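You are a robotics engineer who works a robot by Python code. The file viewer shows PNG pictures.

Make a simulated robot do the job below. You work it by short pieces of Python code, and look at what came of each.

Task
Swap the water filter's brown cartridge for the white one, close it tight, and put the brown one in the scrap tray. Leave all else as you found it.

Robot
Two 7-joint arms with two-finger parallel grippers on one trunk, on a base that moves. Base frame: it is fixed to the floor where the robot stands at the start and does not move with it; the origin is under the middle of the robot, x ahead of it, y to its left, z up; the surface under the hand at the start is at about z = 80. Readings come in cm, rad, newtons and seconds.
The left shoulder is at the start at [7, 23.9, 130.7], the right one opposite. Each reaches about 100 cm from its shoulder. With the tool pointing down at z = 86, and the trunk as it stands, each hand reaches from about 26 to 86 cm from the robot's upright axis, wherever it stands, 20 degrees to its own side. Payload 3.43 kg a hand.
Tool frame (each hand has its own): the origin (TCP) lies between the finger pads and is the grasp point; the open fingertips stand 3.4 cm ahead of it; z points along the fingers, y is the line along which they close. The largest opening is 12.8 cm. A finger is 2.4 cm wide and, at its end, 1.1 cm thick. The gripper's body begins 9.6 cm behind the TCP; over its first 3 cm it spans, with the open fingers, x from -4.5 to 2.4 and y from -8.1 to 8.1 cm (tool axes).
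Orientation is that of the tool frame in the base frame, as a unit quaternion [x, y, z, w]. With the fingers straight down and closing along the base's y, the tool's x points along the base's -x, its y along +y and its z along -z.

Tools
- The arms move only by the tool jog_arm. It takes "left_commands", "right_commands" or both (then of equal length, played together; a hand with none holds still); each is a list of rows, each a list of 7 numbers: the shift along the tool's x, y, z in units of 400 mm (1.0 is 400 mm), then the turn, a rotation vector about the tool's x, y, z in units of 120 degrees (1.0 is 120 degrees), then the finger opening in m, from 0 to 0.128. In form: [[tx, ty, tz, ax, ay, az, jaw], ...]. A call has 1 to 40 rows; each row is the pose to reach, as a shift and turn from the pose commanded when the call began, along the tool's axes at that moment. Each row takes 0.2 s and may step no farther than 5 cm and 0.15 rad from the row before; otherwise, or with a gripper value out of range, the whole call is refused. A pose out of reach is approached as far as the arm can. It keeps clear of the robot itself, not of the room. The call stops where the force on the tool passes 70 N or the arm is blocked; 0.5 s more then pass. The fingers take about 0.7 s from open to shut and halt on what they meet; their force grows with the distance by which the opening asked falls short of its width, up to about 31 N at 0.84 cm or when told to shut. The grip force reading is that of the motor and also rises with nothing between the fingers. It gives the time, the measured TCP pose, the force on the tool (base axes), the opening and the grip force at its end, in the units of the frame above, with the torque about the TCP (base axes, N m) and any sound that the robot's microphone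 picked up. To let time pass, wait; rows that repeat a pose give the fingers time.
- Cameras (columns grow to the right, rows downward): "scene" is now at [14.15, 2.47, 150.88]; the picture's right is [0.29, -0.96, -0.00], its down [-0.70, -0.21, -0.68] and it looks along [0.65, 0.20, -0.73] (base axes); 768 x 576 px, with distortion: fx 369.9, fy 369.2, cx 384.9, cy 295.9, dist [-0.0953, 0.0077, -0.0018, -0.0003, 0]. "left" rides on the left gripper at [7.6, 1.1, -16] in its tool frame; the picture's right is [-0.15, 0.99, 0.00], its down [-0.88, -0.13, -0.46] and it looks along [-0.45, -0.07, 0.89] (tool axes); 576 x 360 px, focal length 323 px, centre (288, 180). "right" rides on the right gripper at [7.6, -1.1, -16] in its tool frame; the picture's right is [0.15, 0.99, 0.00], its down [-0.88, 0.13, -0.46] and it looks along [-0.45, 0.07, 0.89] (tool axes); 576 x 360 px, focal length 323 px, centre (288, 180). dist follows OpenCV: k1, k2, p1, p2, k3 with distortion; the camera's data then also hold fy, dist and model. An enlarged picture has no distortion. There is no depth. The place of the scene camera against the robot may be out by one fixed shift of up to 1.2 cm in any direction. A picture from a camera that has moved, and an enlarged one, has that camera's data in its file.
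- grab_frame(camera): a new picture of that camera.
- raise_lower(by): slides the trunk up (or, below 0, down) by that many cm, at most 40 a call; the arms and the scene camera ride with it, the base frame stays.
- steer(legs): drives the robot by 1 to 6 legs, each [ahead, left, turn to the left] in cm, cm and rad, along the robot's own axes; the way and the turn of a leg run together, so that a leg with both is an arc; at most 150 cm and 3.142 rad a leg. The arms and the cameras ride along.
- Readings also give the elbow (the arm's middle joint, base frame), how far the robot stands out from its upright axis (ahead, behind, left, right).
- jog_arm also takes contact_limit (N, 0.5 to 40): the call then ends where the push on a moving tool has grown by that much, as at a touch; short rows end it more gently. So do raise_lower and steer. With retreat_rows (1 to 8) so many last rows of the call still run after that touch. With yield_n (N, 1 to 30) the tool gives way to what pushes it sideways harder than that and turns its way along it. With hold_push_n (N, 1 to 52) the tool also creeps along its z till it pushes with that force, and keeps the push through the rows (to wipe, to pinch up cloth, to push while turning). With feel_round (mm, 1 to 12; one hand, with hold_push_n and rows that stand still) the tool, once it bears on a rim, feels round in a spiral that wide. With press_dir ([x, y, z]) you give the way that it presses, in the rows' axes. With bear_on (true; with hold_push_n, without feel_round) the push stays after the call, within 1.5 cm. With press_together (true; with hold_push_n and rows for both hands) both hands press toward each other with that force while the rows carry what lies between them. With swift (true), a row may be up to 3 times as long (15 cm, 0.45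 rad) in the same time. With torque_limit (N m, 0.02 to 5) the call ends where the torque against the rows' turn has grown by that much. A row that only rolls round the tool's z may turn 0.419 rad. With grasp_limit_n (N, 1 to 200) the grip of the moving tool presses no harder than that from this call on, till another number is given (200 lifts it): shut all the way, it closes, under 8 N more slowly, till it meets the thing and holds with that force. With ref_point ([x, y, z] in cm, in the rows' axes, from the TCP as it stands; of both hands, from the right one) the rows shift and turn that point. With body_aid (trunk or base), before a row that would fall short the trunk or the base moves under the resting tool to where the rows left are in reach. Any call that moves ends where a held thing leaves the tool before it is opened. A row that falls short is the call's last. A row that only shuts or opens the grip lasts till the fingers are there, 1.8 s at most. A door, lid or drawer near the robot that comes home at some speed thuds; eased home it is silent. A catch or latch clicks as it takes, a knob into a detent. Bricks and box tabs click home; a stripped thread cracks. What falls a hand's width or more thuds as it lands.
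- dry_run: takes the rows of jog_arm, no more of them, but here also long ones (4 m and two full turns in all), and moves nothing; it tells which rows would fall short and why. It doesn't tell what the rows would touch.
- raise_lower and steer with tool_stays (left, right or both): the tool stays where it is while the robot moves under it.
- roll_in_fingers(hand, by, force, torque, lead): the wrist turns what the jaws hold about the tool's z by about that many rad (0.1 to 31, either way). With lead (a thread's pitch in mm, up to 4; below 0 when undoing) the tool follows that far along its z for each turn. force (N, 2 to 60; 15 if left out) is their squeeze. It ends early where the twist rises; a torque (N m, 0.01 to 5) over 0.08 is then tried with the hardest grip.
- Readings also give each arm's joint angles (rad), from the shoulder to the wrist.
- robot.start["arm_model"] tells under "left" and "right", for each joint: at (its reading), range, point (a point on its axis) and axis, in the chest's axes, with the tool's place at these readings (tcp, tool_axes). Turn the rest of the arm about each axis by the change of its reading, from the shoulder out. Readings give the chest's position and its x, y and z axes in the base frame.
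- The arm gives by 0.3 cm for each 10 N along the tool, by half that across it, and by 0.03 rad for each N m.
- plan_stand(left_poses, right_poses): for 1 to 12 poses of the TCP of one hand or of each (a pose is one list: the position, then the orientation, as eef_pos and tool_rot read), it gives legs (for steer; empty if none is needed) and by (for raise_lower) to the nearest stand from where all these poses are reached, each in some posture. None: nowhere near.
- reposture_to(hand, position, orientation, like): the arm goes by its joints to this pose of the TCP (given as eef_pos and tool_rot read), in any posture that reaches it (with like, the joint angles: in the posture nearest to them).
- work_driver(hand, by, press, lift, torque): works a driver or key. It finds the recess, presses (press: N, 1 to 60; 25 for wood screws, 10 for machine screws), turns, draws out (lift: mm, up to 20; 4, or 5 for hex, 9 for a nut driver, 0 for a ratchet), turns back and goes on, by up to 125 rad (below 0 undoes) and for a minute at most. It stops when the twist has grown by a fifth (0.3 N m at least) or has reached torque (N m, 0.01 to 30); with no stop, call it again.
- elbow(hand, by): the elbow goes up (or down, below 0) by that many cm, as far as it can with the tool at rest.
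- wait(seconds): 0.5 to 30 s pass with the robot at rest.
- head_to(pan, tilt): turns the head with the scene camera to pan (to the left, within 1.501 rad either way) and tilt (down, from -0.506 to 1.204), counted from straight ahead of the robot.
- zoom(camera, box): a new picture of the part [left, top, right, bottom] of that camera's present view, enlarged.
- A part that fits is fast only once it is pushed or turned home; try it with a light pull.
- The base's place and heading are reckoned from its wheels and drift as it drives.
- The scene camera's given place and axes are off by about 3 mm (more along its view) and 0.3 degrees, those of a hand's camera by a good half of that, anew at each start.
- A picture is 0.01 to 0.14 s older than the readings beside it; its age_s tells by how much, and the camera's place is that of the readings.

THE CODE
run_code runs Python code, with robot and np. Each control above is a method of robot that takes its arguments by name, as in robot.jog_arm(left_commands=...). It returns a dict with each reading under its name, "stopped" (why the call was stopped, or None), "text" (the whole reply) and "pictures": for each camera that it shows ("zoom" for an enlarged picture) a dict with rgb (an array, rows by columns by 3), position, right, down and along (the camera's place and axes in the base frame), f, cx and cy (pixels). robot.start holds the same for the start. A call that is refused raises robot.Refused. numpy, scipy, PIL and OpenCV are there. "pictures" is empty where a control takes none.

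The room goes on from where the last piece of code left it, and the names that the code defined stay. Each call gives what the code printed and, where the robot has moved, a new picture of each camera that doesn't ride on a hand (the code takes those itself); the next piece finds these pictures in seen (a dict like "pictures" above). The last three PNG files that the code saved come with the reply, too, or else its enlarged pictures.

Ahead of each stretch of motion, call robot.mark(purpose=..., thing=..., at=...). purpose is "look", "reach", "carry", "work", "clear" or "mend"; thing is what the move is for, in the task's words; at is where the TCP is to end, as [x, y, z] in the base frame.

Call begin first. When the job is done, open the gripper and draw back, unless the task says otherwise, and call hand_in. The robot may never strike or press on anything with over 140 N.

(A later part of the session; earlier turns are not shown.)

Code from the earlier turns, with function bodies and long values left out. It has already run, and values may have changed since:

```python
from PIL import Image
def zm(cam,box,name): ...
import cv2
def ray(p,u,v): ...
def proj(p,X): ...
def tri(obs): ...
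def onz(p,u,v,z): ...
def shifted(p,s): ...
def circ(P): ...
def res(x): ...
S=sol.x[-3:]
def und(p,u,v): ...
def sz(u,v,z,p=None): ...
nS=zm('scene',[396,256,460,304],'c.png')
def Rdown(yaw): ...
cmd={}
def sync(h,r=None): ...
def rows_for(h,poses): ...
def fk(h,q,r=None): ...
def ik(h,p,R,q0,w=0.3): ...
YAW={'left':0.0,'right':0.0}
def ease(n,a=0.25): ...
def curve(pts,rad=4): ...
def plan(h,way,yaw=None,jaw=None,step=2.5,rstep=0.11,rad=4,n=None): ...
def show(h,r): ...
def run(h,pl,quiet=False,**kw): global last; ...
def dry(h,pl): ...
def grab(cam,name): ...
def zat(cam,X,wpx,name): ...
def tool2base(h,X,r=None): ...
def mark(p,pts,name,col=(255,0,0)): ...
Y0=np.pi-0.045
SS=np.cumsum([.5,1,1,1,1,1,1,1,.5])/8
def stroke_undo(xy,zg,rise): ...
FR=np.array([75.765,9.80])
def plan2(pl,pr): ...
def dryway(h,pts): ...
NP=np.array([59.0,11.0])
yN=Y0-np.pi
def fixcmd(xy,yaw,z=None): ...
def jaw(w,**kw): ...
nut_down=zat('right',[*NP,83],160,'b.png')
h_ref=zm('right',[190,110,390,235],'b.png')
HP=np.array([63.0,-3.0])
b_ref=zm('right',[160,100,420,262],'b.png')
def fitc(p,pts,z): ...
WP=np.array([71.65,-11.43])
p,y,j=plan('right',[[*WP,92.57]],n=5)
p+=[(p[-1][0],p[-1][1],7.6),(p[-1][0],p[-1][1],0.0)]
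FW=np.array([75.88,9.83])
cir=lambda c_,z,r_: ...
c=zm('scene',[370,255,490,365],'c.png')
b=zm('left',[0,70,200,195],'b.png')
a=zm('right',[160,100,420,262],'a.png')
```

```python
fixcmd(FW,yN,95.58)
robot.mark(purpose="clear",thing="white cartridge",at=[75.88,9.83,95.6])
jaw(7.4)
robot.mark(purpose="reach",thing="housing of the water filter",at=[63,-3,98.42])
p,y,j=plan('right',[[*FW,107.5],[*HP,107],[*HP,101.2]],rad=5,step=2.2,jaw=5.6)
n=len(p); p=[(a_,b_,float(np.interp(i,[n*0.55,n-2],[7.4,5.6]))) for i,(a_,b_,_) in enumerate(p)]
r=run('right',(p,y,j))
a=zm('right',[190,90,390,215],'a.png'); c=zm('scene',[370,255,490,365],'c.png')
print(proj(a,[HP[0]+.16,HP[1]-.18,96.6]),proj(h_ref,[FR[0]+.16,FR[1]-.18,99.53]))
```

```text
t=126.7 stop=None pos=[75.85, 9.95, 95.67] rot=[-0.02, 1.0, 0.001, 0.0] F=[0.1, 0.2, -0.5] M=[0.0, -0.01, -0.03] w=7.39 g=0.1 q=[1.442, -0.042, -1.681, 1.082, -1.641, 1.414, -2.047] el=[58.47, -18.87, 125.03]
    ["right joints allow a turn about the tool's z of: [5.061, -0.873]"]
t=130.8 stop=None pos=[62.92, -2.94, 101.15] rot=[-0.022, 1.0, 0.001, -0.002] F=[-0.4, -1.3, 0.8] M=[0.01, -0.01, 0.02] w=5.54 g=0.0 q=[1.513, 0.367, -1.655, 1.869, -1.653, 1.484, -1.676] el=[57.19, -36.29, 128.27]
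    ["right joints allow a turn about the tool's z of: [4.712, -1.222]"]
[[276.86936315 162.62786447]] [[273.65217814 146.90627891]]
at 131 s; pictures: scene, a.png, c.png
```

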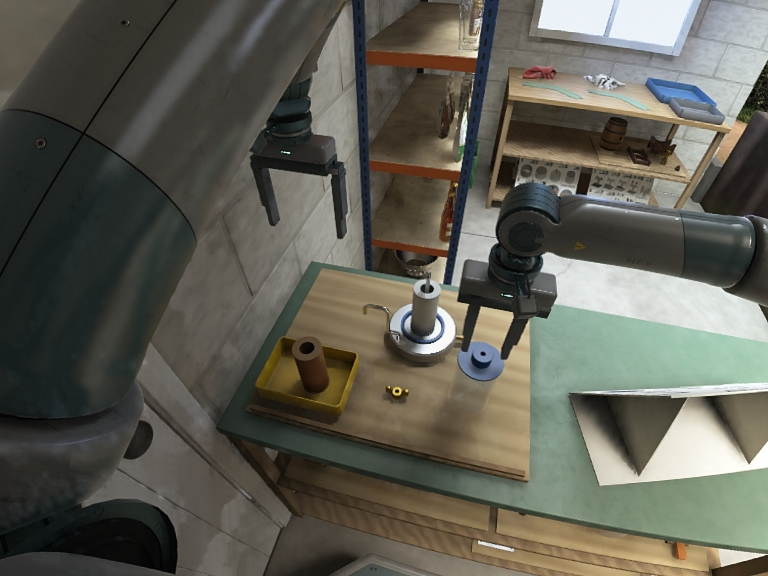

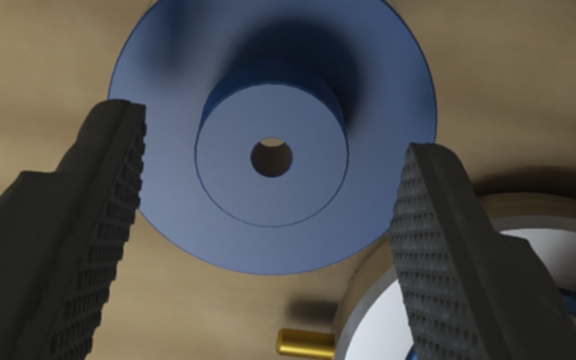

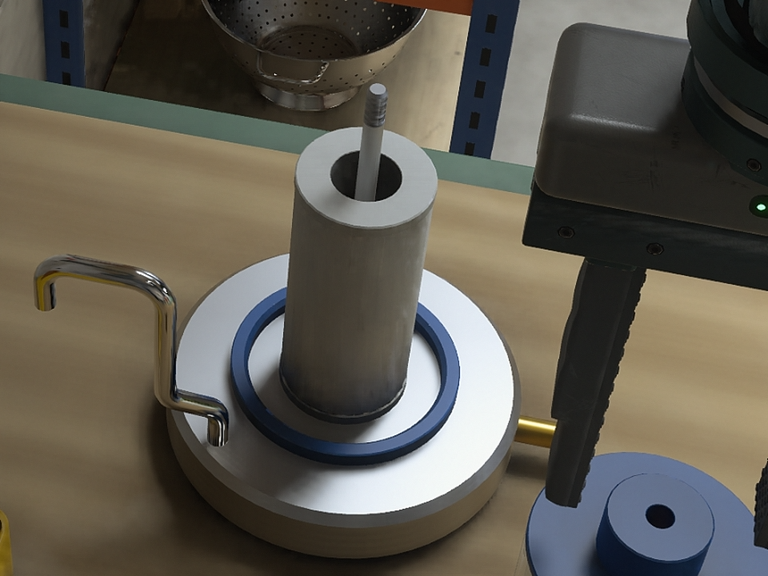

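```python
p,y,j=plan('right',[[*HP,98.42]],n=3)
p+=[(p[-1][0],p[-1][1],5.6),(p[-1][0],p[-1][1],0.0)]
r=run('right',(p,y,0.0))
assert 3.3<r['right_grip_width']<3.7
FH=np.array([75.77,9.84])
robot.mark(purpose="carry",thing="housing of the water filter",at=[75.77,9.84,101.35])
r=run('right',plan('right',[[*HP,120],[*FH,123],[*FH,116.0]],rad=4.5,step=2.2))
a=zm('right',[190,110,390,235],'a.png');c=zm('scene',[385,215,475,315],'c.png'); b=zm('left',[0,100,176,210],'b.png')
mark(shifted(c,S),cir([75.9,9.93],98.65,4.05)[::2],'c.png'); mark(b,cir([75.8,9.95],98.65,4.05)[::2],'b.png')
```

```text
t=132.4 stop=None pos=[62.91, -2.95, 98.47] rot=[-0.02, 1.0, 0.004, -0.001] F=[0.4, 0.0, 0.6] M=[0.07, -0.11, 0.02] w=3.54 g=31.3 q=[1.473, 0.363, -1.677, 1.855, -1.7, 1.456, -1.681] el=[57.0, -36.22, 126.25]
    ["right joints allow a turn about the tool's z of: [4.887, -1.222]"]
t=137.5 stop=None pos=[75.78, 9.73, 115.88] rot=[-0.021, 1.0, 0.001, 0.0] F=[0.7, -0.2, -1.4] M=[-0.03, 0.01, 0.01] w=3.54 g=30.8 q=[1.709, -0.028, -1.536, 1.112, -1.464, 1.655, -2.039] el=[58.03, -19.47, 136.8]
    ["right joints allow a turn about the tool's z of: [5.061, -0.873]"]
at 137 s; pictures: scene, a.png, c.png, b.png
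```

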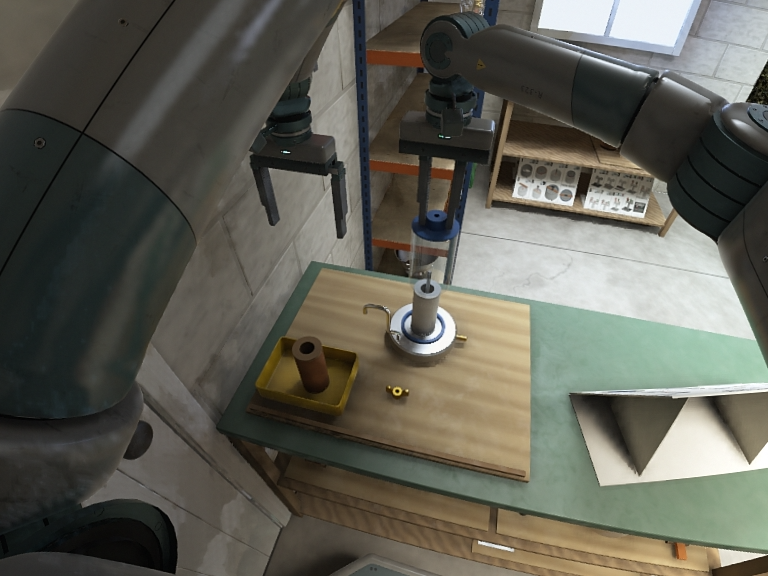

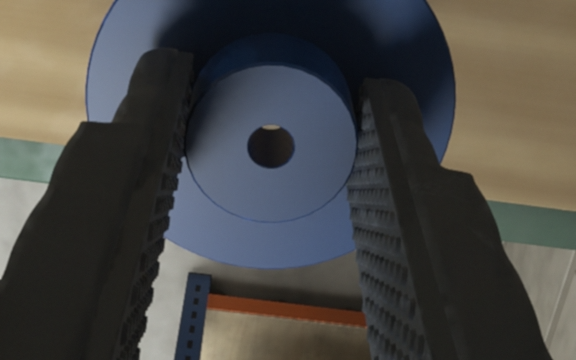

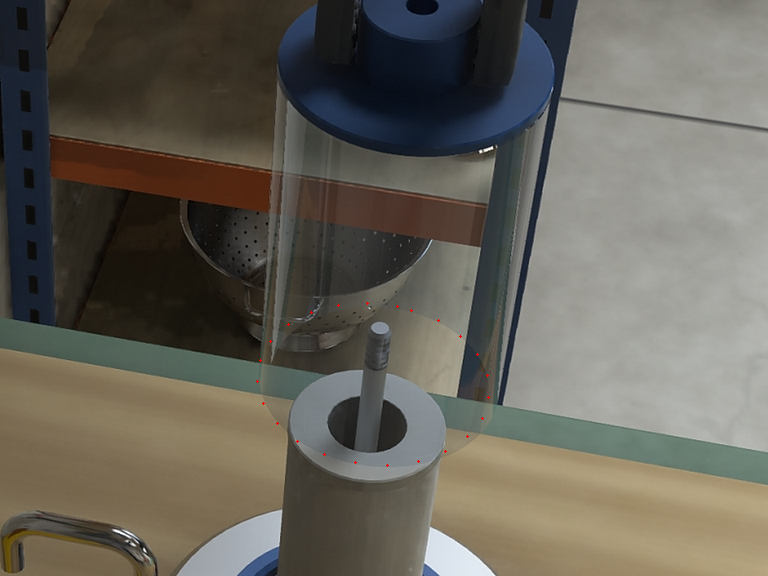

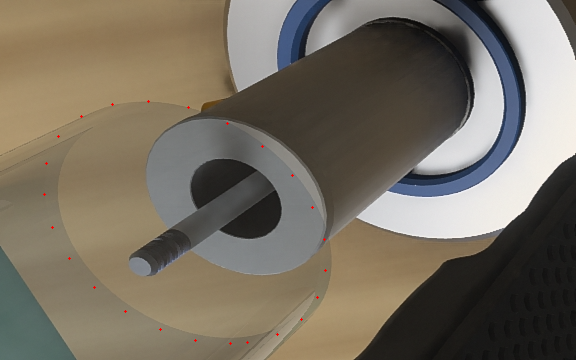

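```python
FH=np.array([75.79,9.84])
r=run('right',plan('right',[[*FH,107.5]],step=1.3))
r=run('right',plan('right',[[*FH,100.8]],n=20),contact_limit=5)
a=zm('right',[190,110,390,235],'a.png');c=zm('scene',[355,255,485,365],'c.png'); b=zm('left',[0,70,200,195],'b.png')
```

```text
t=139.2 stop=None pos=[75.75, 9.72, 107.51] rot=[-0.021, 1.0, 0.001, 0.0] F=[-0.9, 0.0, -1.8] M=[0.0, 0.03, 0.01] w=3.54 g=31.2 q=[1.599, -0.019, -1.595, 1.147, -1.539, 1.555, -2.019] el=[58.82, -20.01, 131.9]
    ["right joints allow a turn about the tool's z of: [5.061, -0.873]"]
t=143.6 stop=stopped in row 19 (right hand): the force on the tool changed by as much as was asked; the commanded pose now lies on the row's line, as far along as the tool got pos=[75.81, 9.89, 101.41] rot=[-0.021, 1.0, 0.001, -0.001] F=[-0.7, -0.5, 0.7] M=[0.03, 0.02, -0.01] w=3.54 g=31.2 q=[1.518, -0.028, -1.639, 1.126, -1.592, 1.484, -2.03] el=[58.7, -19.59, 128.22]
    ["right joints allow a turn about the tool's z of: [5.061, -0.873]", "stopped in row 19 (right hand): the force on the tool changed by as much as was asked; the commanded pose now lies on the row's line, as far along as the tool got"]
at 144 s; pictures: scene, a.png, c.png, b.png
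```

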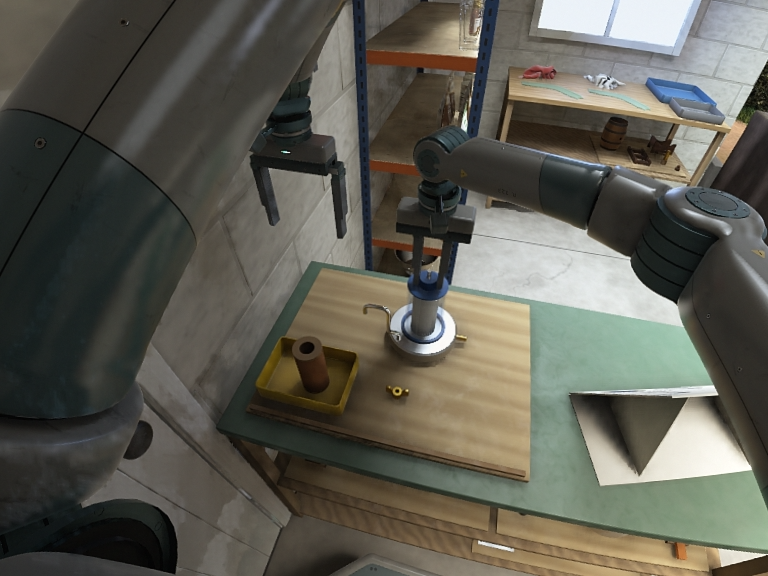

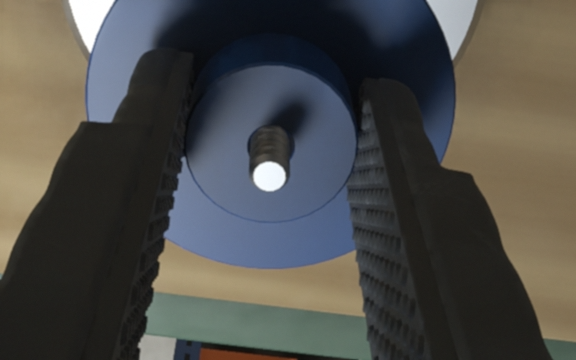

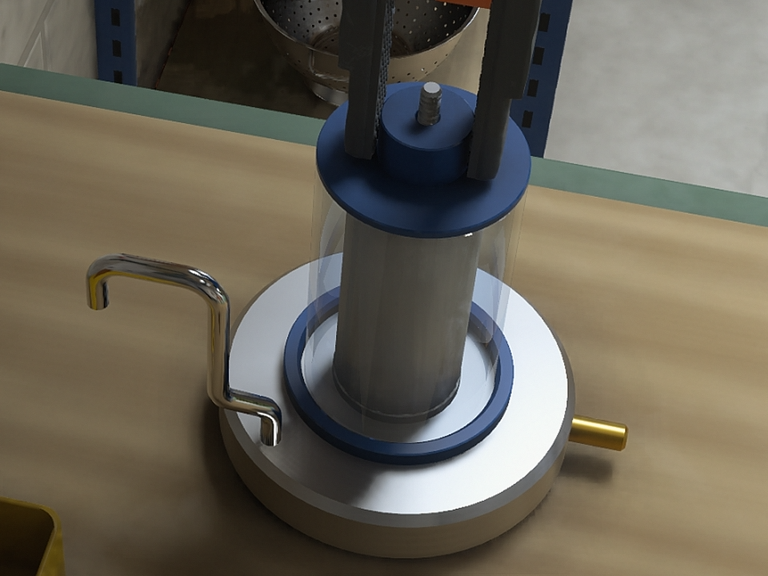

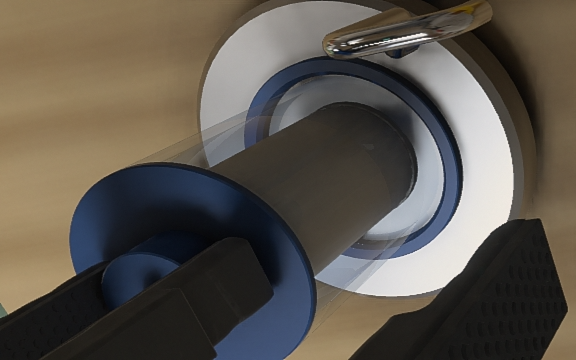

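```python
fixcmd(FH,yN,101.35)
robot.mark(purpose="clear",thing="housing of the water filter",at=[75.79,9.84,101.35])
jaw(6.0)
robot.mark(purpose="reach",thing="wing nut of the water filter",at=[59,11,84.65])
r=run('right',plan('right',[[*FH,107.2],[*NP,106.5],[*NP,88.3]],rad=7,step=2.3))
a=zm('right',[210,90,370,190],'a.png'); c=zat('scene',[*NP,83],64,'c.png')
print(onz(nut_down,287,184,82.8), proj(a,onz(nut_down,287,184,82.8)))
```

```text
t=144.3 stop=None pos=[75.76, 9.92, 101.4] rot=[-0.021, 1.0, 0.001, -0.001] F=[0.3, -0.1, 1.4] M=[0.01, 0.04, 0.03] w=6.02 g=0.0 q=[1.518, -0.028, -1.639, 1.127, -1.59, 1.485, -2.028] el=[58.7, -19.59, 128.22]
    ["right joints allow a turn about the tool's z of: [5.061, -0.873]"]
t=148.3 stop=None pos=[59.08, 10.98, 88.38] rot=[-0.021, 1.0, 0.001, -0.001] F=[0.7, 0.0, -0.8] M=[0.03, 0.02, 0.0] w=6.02 g=0.0 q=[1.342, 0.024, -1.798, 1.611, -1.817, 1.351, -1.545] el=[57.35, -21.87, 120.22]
    ["right joints allow a turn about the tool's z of: [4.887, -1.396]"]
[59.13209818 10.95211766 82.8       ] [[269.32736191 179.12162954]]
at 148 s; pictures: scene, a.png, c.png
```

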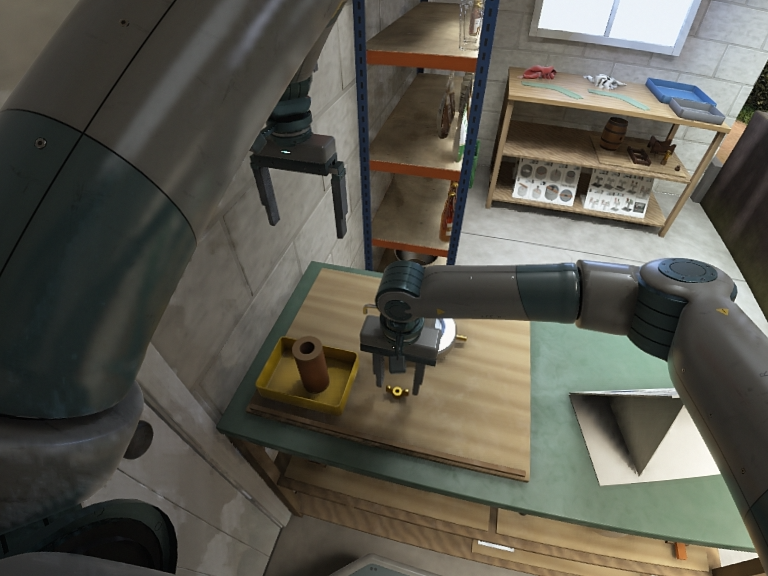

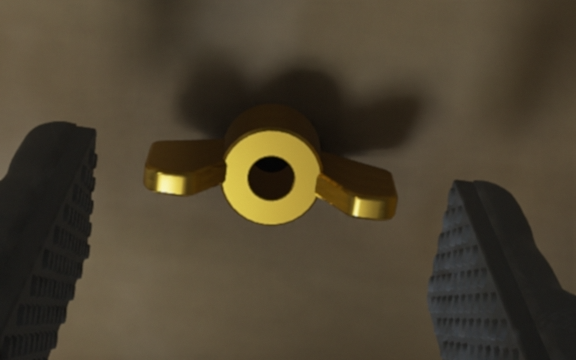

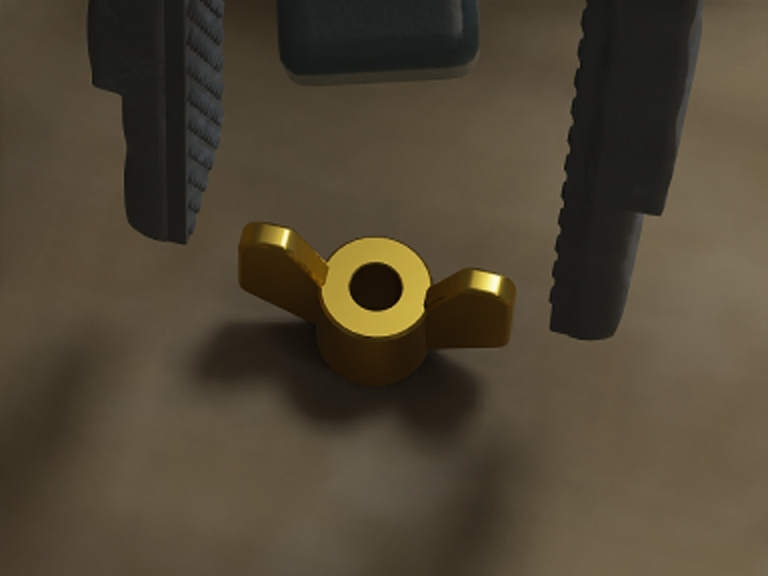

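```python
p,y,j=plan('right',[[*NP,84.75]],n=5)
p+=[(p[-1][0],p[-1][1],6.0),(p[-1][0],p[-1][1],0.0)]
r=run('right',(p,y,0.0))
assert 4.5<r['right_grip_width']<4.9
robot.mark(purpose="carry",thing="wing nut of the water filter",at=[75.77,9.8,104])
r=run('right',plan('right',[[*NP,108],[*FR,108.5],[*FR,105.4]],rad=7,step=2.2))
a=zm('right',[210,110,370,210],'a.png'); c=zm('scene',[396,246,460,294],'c.png'); b=zm('left',[0,150,96,210],'b.png')
```

```text
t=150.7 stop=None pos=[58.99, 11.08, 84.68] rot=[-0.021, 1.0, 0.001, 0.0] F=[0.8, 0.6, -0.1] M=[-0.02, 0.03, -0.01] w=4.67 g=30.7 q=[1.295, 0.016, -1.833, 1.566, -1.862, 1.311, -1.56] el=[56.92, -21.7, 118.07]
    ["right joints allow a turn about the tool's z of: [5.061, -1.396]"]
t=155.0 stop=None pos=[75.82, 9.62, 105.44] rot=[-0.021, 1.0, 0.001, 0.0] F=[-0.3, -0.5, -0.4] M=[0.01, 0.01, -0.02] w=4.67 g=30.7 q=[1.567, -0.017, -1.604, 1.148, -1.566, 1.534, -2.019] el=[58.7, -20.09, 130.59]
    ["right joints allow a turn about the tool's z of: [5.061, -0.873]"]
at 155 s; pictures: scene, a.png, c.png, b.png
```

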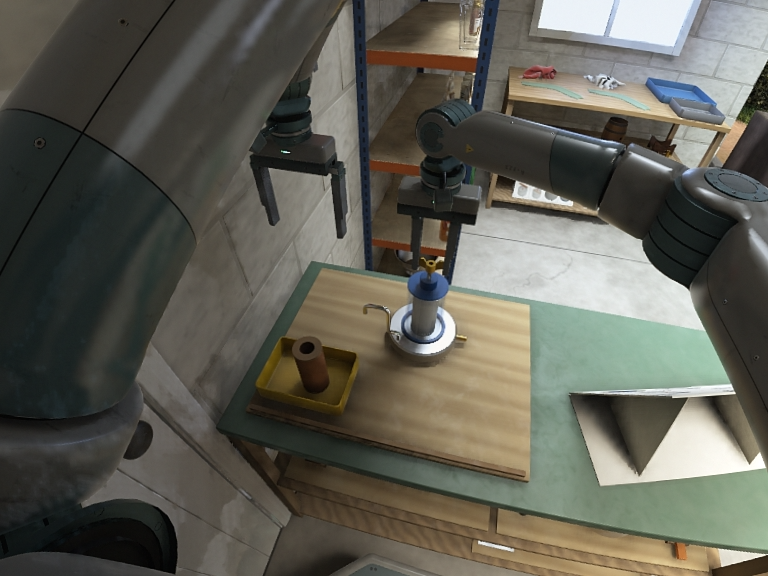

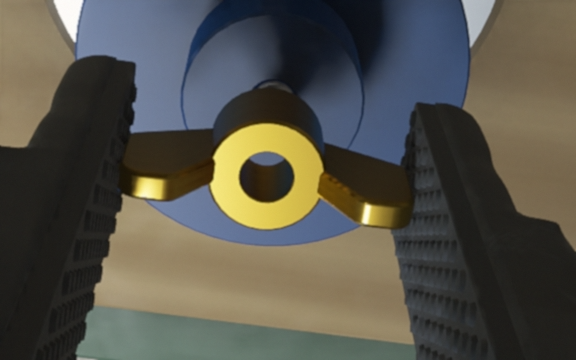

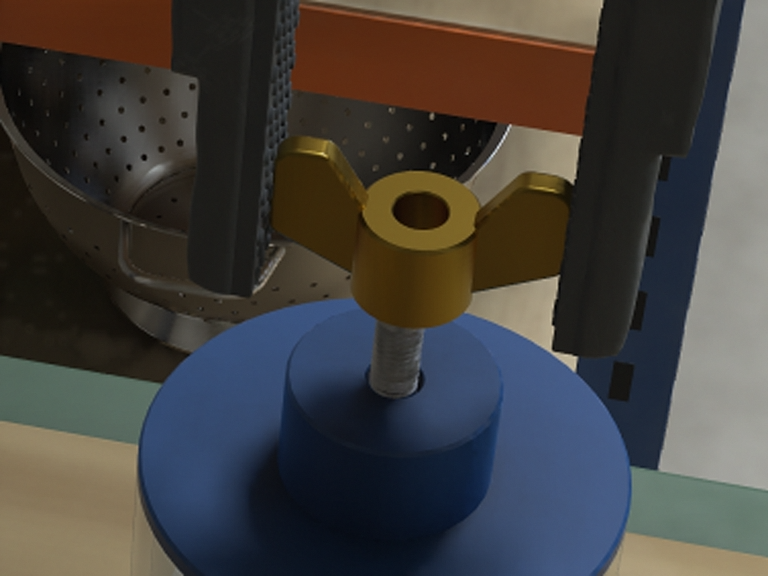

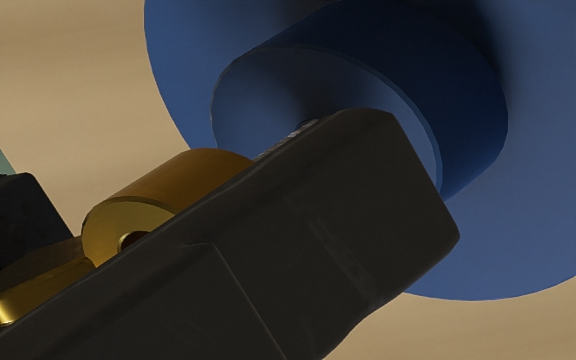

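```python
cs=shifted(c,S)
print('nut',tri([(cs,421,210),(b,151.5,254)]),'rod',tri([(cs,402,308),(b,273,190)]))
print('boss',tri([(cs,395,381),(b,326,141)]))
print('hand: nut top',onz(a,266.5,177,103.45),'boss',fitc(a,[(181,100),(364,105),(272,13),(205,40),(340,40)],99.53))
```

```text
nut (array([ 75.94,   9.88, 103.18]), [array([-0.1 ,  0.06, -0.1 ]), array([ 0.1 , -0.06,  0.1 ])]) rod (array([ 76.12,  10.01, 100.85]), [array([-0.09,  0.06, -0.09]), array([ 0.09, -0.06,  0.09])])
boss (array([75.97,  9.96, 99.36]), [array([-0.08,  0.05, -0.08]), array([ 0.08, -0.05,  0.08])])
hand: nut top [ 75.92853516   9.49075024 103.45      ] boss (array([76.02,  9.59,  1.81]), array([-0.  , -0.  , -0.01,  0.01,  0.01]))
at 155 s; pictures: none, as the robot has not moved
```

```python
FN=np.array([75.84,9.88])
r=run('right',plan('right',[[*FN,105.15],[*FN,103.4]],n=12,rad=0.1),contact_limit=4)
a=zm('right',[210,110,370,210],'a.png'); c=zm('scene',[396,250,460,298],'c.png')
```

```text
t=157.7 stop=stopped in row 11 (right hand): the force on the tool changed by as much as was asked; the commanded pose now lies on the row's line, as far along as the tool got pos=[75.72, 9.84, 103.76] rot=[-0.021, 1.0, 0.001, 0.0] F=[-0.8, -1.0, -0.2] M=[-0.02, 0.05, -0.03] w=4.67 g=31.0 q=[1.546, -0.024, -1.614, 1.136, -1.578, 1.517, -2.025] el=[58.59, -19.56, 129.01]
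    ["right joints allow a turn about the tool's z of: [5.061, -0.873]", "stopped in row 11 (right hand): the force on the tool changed by as much as was asked; the commanded pose now lies on the row's line, as far along as the tool got"]
at 158 s; pictures: scene, a.png, c.png
```

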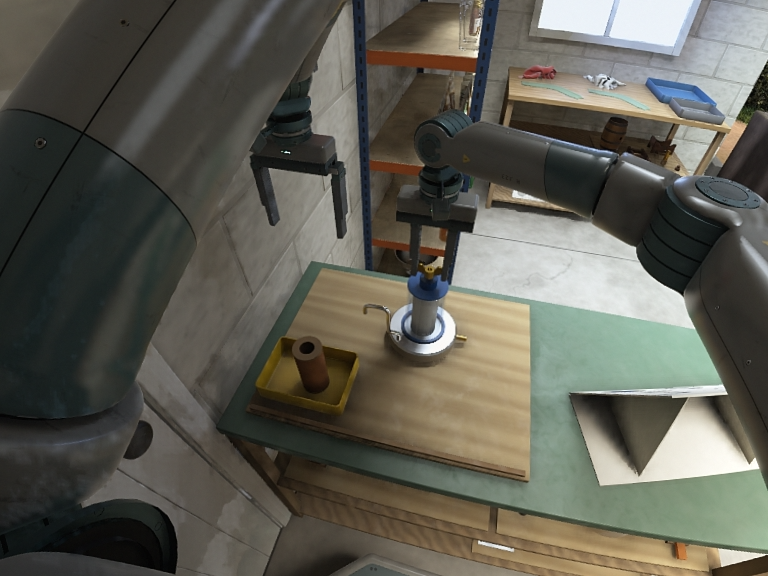

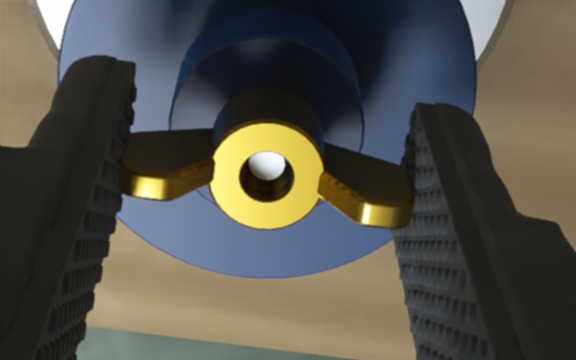

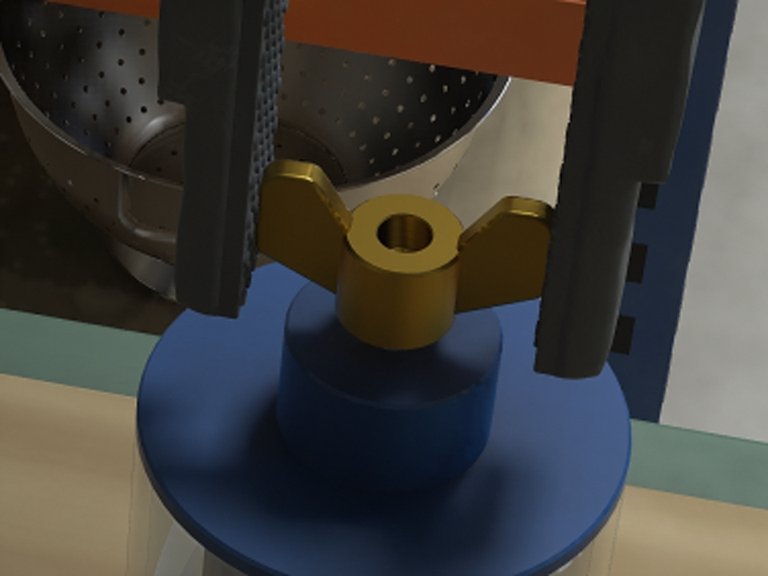

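```python
fixcmd(FN,yN,103.78)
robot.mark(purpose="work",thing="wing nut of the water filter",at=[75.77,9.81,102.7])
FR=np.array([75.77,9.81])
p0=cmd['right'][0]; p1=np.array([75.71,9.76,103.58])
r=run('right',([(p0+(p1-p0)*s,Rdown(yN+np.pi*s),0.0) for s in ease(12)],Y0,0.0),torque_limit=0.3)
a=zm('right',[210,110,370,210],'a.png'); c=zm('scene',[396,250,460,298],'c.png')
```

```text
t=160.5 stop=None pos=[75.83, 9.87, 103.77] rot=[1.0, 0.022, -0.001, 0.0] F=[1.4, 3.3, 0.9] M=[0.01, -0.05, 0.04] w=4.67 g=30.7 q=[1.543, -0.023, -1.611, 1.14, -1.585, 1.522, 1.117] el=[58.77, -19.94, 129.41]
    ["right joints allow a turn about the tool's z of: [1.92, -4.014]"]
at 160 s; pictures: scene, a.png, c.png
```

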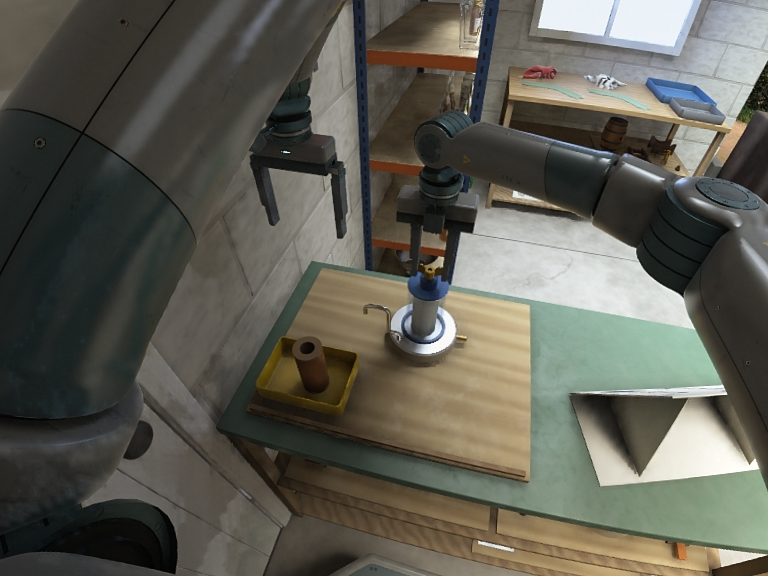

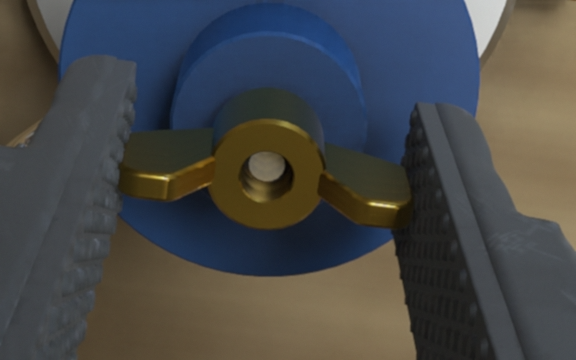

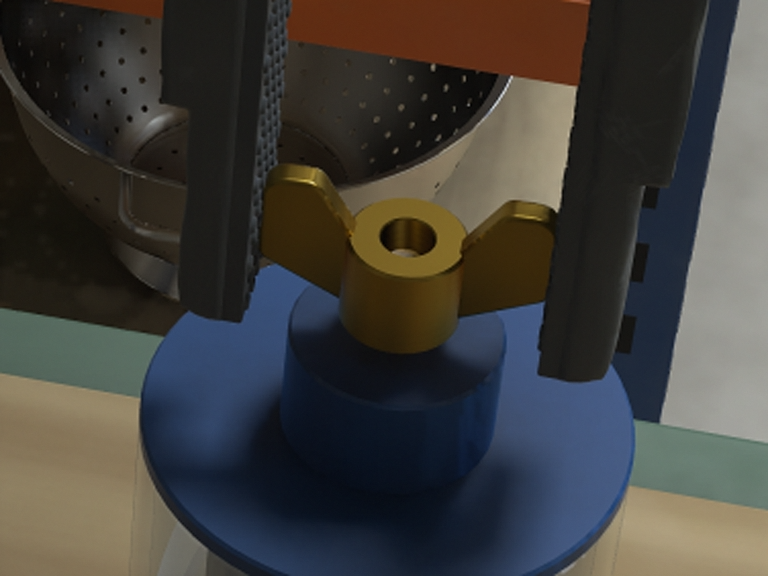

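```python
FR=np.array([75.78,9.82]); nt=1
def regrip(xy,zg,yaw):
    p0=cmd['right'][0]; y0=YAW['right']; pg=np.array([*xy,zg])
    P_=[(p0,Rdown(y0),6.0)]+[(p0+(pg-p0)*s,Rdown(y0+(yaw-y0)*s),6.0) for s in SS]+[(pg,Rdown(yaw),6.0),(pg,Rdown(yaw),0.0)]
    return run('right',(P_,yaw,0.0),quiet=True)
def turn(by,dz,ss,tl):
    p0=cmd['right'][0]; y0=YAW['right']
    return run('right',([(p0+[0,0,dz*s],Rdown(y0+by*s),0.0) for s in ss],y0+by,0.0),torque_limit=tl)
for i in range(3):
    r=regrip(FR,103.3-0.075*nt,yN); assert not r['stopped'] and 4.5<r['right_grip_width']<4.9
    r=turn(np.pi,-0.15,SS,0.25); nt+=1
    if r['stopped']: break
a=zm('right',[210,110,370,210],'a.png'); c=zm('scene',[396,256,460,304],'c.png')
```

```text
t=166.4 stop=None pos=[75.72, 9.8, 103.3] rot=[1.0, 0.02, 0.001, 0.002] F=[1.9, -0.7, 2.8] M=[-0.12, -0.1, 0.0] w=4.67 g=30.5 q=[1.536, -0.023, -1.614, 1.14, -1.59, 1.515, 1.124] el=[58.6, -19.63, 129.03]
    ["right joints allow a turn about the tool's z of: [1.92, -4.014]"]
t=172.5 stop=None pos=[75.67, 9.84, 103.28] rot=[1.0, 0.02, -0.001, 0.0] F=[0.9, -1.7, 5.6] M=[0.03, -0.02, 0.04] w=4.67 g=30.9 q=[1.538, -0.026, -1.618, 1.131, -1.585, 1.515, 1.117] el=[58.52, -19.71, 128.78]
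    ["right joints allow a turn about the tool's z of: [1.92, -4.014]"]
t=179.3 stop=None pos=[75.86, 9.94, 103.04] rot=[1.0, 0.019, 0.003, 0.0] F=[1.4, 2.9, 3.0] M=[-0.27, -0.07, 0.02] w=4.67 g=30.9 q=[1.536, -0.023, -1.616, 1.138, -1.593, 1.511, 1.122] el=[58.56, -19.94, 128.89]
    ["right joints allow a turn about the tool's z of: [1.92, -4.014]"]
at 179 s; pictures: scene, a.png, c.png
```

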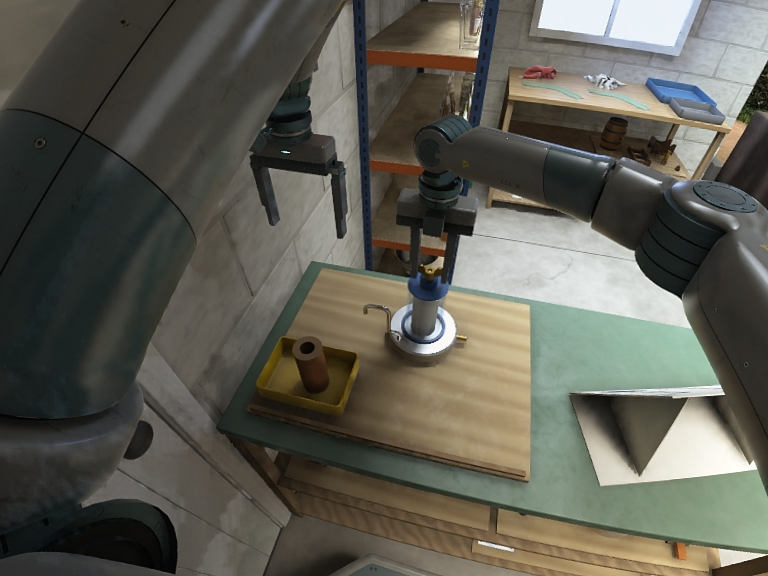

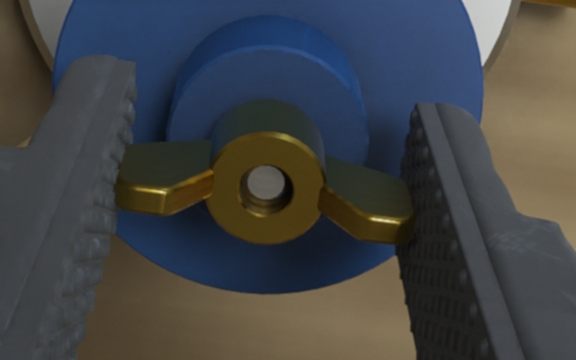

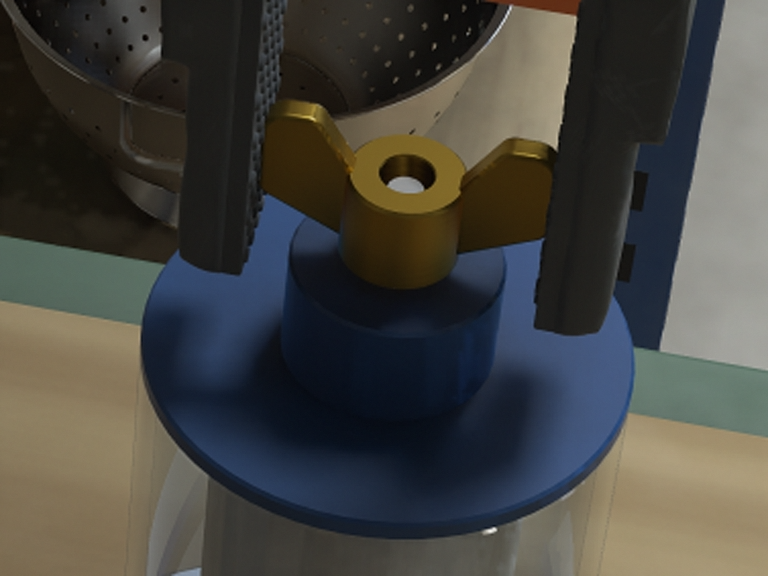

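```python
for i in range(5):
    r=regrip(FR,103.3-0.075*nt,yN); assert not r['stopped'] and 4.5<r['right_grip_width']<4.9
    r=turn(np.pi,-0.13,SS if nt<7 else ease(18,0.1),0.2); nt+=1
    if r['stopped'] or abs(r['right_moment'][2])>0.12: break
print(nt,YAW)
a=zm('right',[210,110,370,210],'a.png'); c=zm('scene',[396,256,460,304],'c.png'); b=zm('scene',[355,255,485,365],'b.png')
```

```text
t=185.7 stop=None pos=[75.87, 9.91, 103.13] rot=[1.0, 0.021, 0.002, 0.002] F=[1.6, 1.1, 1.4] M=[-0.25, -0.12, 0.03] w=4.67 g=30.8 q=[1.534, -0.024, -1.614, 1.14, -1.595, 1.515, 1.121] el=[58.73, -19.66, 128.99]
    ["right joints allow a turn about the tool's z of: [1.92, -4.014]"]
t=192.2 stop=None pos=[75.78, 9.83, 103.01] rot=[1.0, 0.021, -0.001, 0.0] F=[-2.1, 1.1, 2.8] M=[-0.01, -0.03, 0.0] w=4.67 g=31.1 q=[1.532, -0.024, -1.616, 1.131, -1.59, 1.511, 1.115] el=[58.61, -19.59, 128.81]
    ["right joints allow a turn about the tool's z of: [1.92, -4.014]"]
t=198.2 stop=None pos=[75.83, 9.74, 102.79] rot=[1.0, 0.02, 0.0, 0.001] F=[1.4, 1.0, 2.5] M=[-0.03, -0.03, 0.05] w=4.67 g=31.4 q=[1.532, -0.024, -1.62, 1.134, -1.59, 1.51, 1.117] el=[58.51, -20.01, 128.87]
    ["right joints allow a turn about the tool's z of: [1.92, -4.014]"]
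t=206.0 stop=None pos=[75.86, 9.78, 102.8] rot=[1.0, 0.021, 0.001, 0.002] F=[2.6, -0.9, 1.0] M=[0.06, -0.04, 0.07] w=4.67 g=30.9 q=[1.532, -0.026, -1.623, 1.134, -1.59, 1.508, 1.119] el=[58.65, -19.8, 128.97]
    ["right joints allow a turn about the tool's z of: [1.92, -4.014]"]
t=211.0 stop=stopped in row 3 (right hand): the torque grew by the amount asked; the commanded pose is now the measured one pos=[75.84, 9.77, 102.76] rot=[0.088, 0.996, -0.001, 0.002] F=[2.1, -0.9, -0.1] M=[0.12, 0.01, -0.22] w=4.67 g=31.2 q=[1.538, -0.024, -1.632, 1.136, -1.583, 1.499, -1.805] el=[58.71, -19.81, 128.91]
    ["right joints allow a turn about the tool's z of: [4.712, -1.047]", 'stopped in row 3 (right hand): the torque grew by the amount asked; the commanded pose is now the measured one']
9 {'left': 0.0, 'right': np.float64(0.17625599584643714)}
at 211 s; pictures: scene, a.png, c.png, b.png
```

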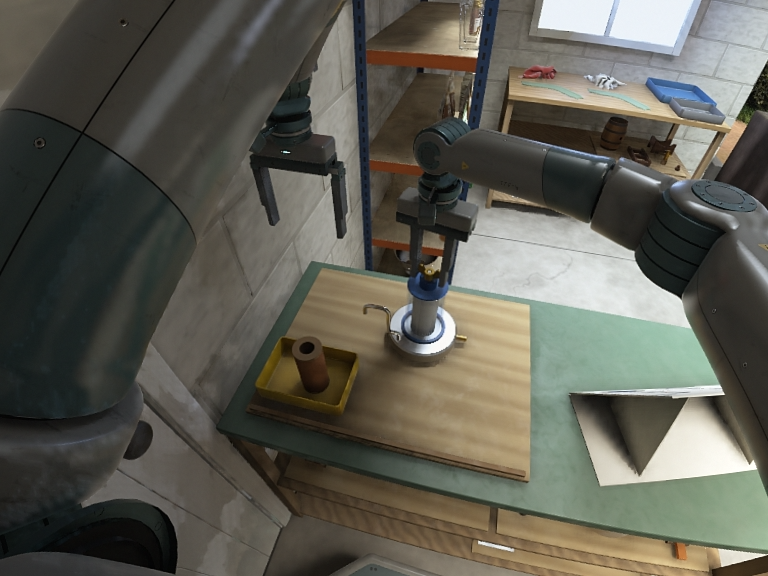

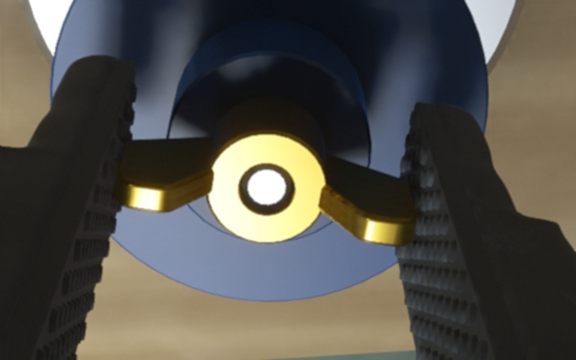

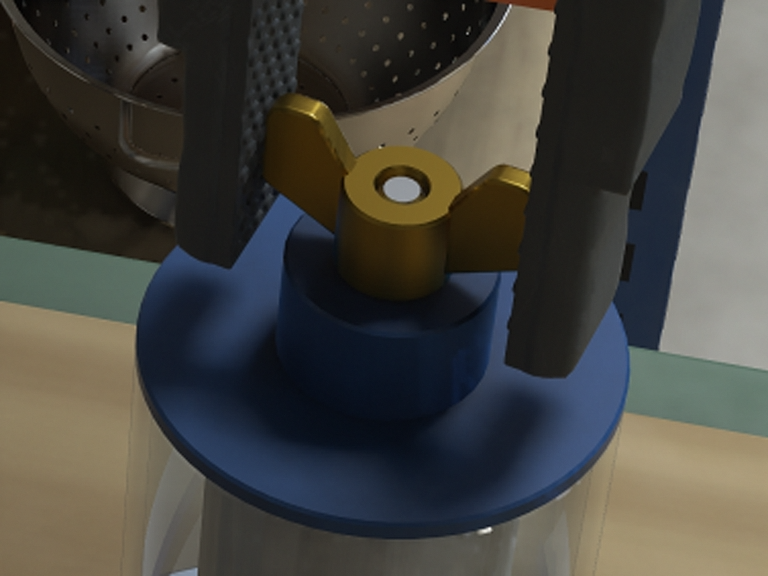

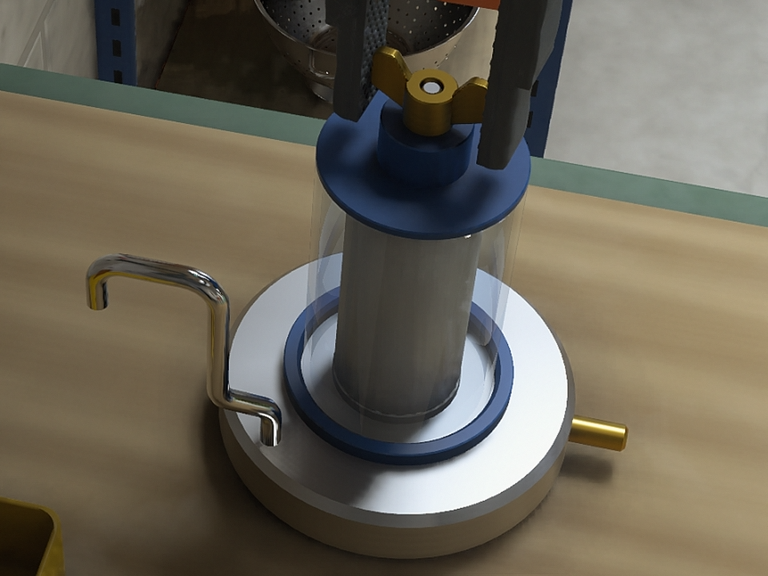

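```python
fixcmd(FR,YAW['right'],102.7)
r=turn(0.3,-0.01,np.arange(1,16)/15,0.75)
print(YAW)
a=zm('right',[210,110,370,210],'a.png'); b=zm('scene',[355,255,485,365],'b.png')
```

```text
t=214.2 stop=None pos=[75.82, 9.77, 102.75] rot=[0.225, 0.974, -0.002, 0.001] F=[-0.9, 0.5, -0.1] M=[0.07, -0.02, 0.54] w=4.7 g=31.2 q=[1.538, -0.026, -1.632, 1.134, -1.583, 1.501, -1.529] el=[58.52, -19.76, 129.17]
    ["right joints allow a turn about the tool's z of: [4.538, -1.396]"]
{'left': 0.0, 'right': np.float64(0.47625599584643713)}
at 214 s; pictures: scene, a.png, b.png
```

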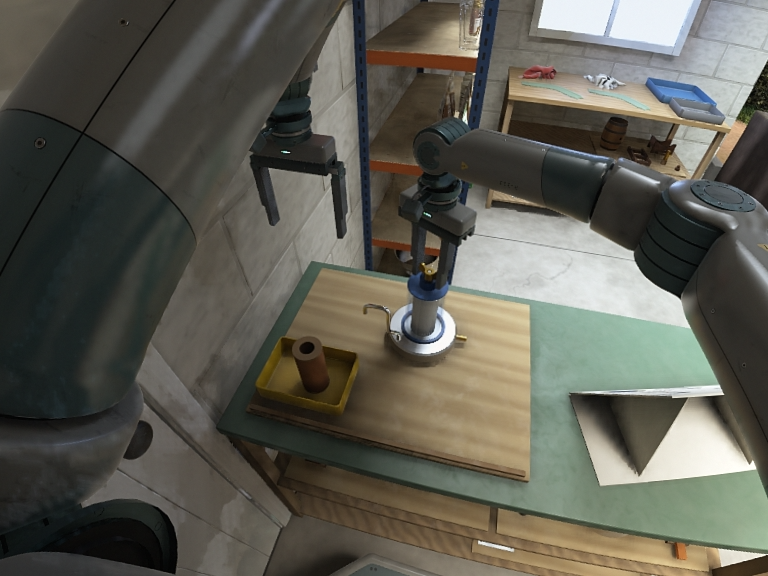

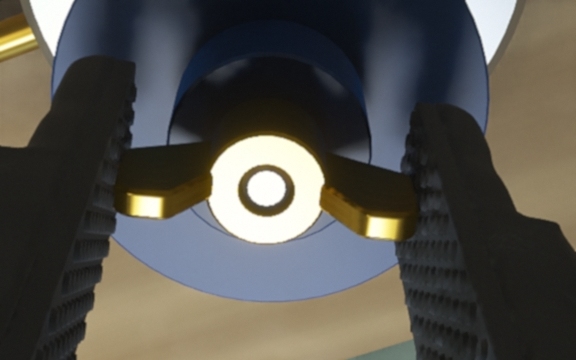

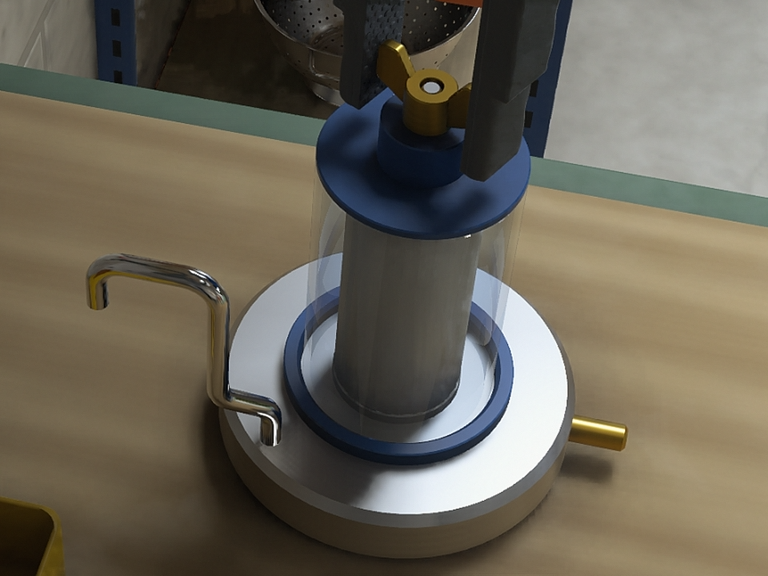

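```python
from scipy import ndimage as ndi
def edgefit(im,c0,r0,r1,angs,chan,ay=0.71):
    pts=[]
    g=ndi.gaussian_filter(chan(im.astype(float)),1.0)
    for t in angs:
        rr=np.linspace(r0,r1,120); u=c0[0]+rr*np.cos(t); v=c0[1]+rr*np.sin(t)*ay
        d=np.abs(np.gradient(ndi.map_coordinates(g,[v,u],order=3))); k=d.argmax(); pts.append((u[k],v[k]))
    return np.array(cv2.fitEllipse(np.array(pts,np.float32))[0])
def off(im,c0):
    A=np.linspace(0,2*np.pi,60,endpoint=False)
    tip=edgefit(im,(c0[0]-2,c0[1]+4),10,21,A,lambda x:x[...,2])
    A2=np.r_[np.linspace(0.9,2.6,20),np.linspace(-2.3,-0.5,20)]
    hub=edgefit(im,c0,45,64,A2,lambda x:x[...,0]-x[...,2])
    return (tip-hub).round(2)
print('first',off(nS['rgb'],(396,185)))
for i in range(3):
    c=zm('scene',[396,256,460,304],'c.png'); print(off(c['rgb'],(403,185)))
Image.fromarray(np.hstack([nS['rgb'][120:320,296:496],c['rgb'][120:320,303:503]])).resize((1200,600),Image.LANCZOS).save('c.png')
```

```text
first [-0.65  3.96]
[-0.78  3.85]
[-0.75  3.83]
[-0.77  3.84]
at 214 s; pictures: c.png
```

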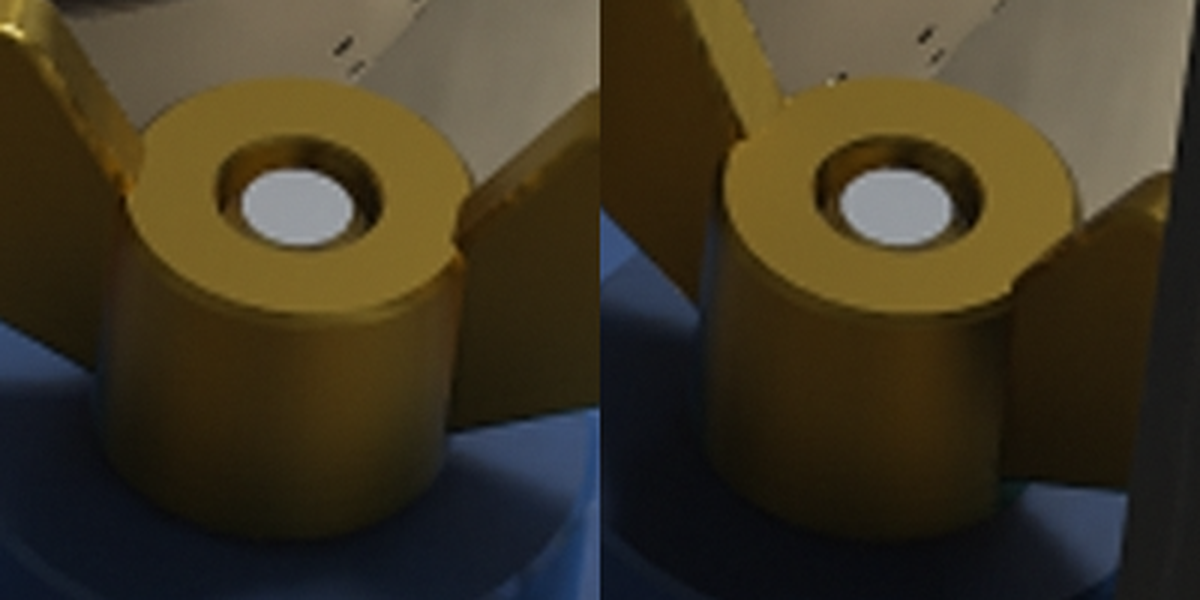

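```python
r=turn(0.12,0,np.arange(1,7)/6,0.18)
a=zm('right',[210,110,370,210],'a.png'); b=zm('scene',[355,255,485,365],'b.png')
```

```text
t=215.8 stop=None pos=[75.75, 9.84, 102.79] rot=[0.285, 0.959, -0.001, 0.003] F=[1.2, -0.4, 0.7] M=[-0.05, 0.03, 0.41] w=4.68 g=30.5 q=[1.538, -0.026, -1.632, 1.138, -1.587, 1.501, -1.4] el=[58.64, -19.61, 128.92]
    ["right joints allow a turn about the tool's z of: [4.363, -1.571]"]
at 216 s; pictures: scene, a.png, b.png
```

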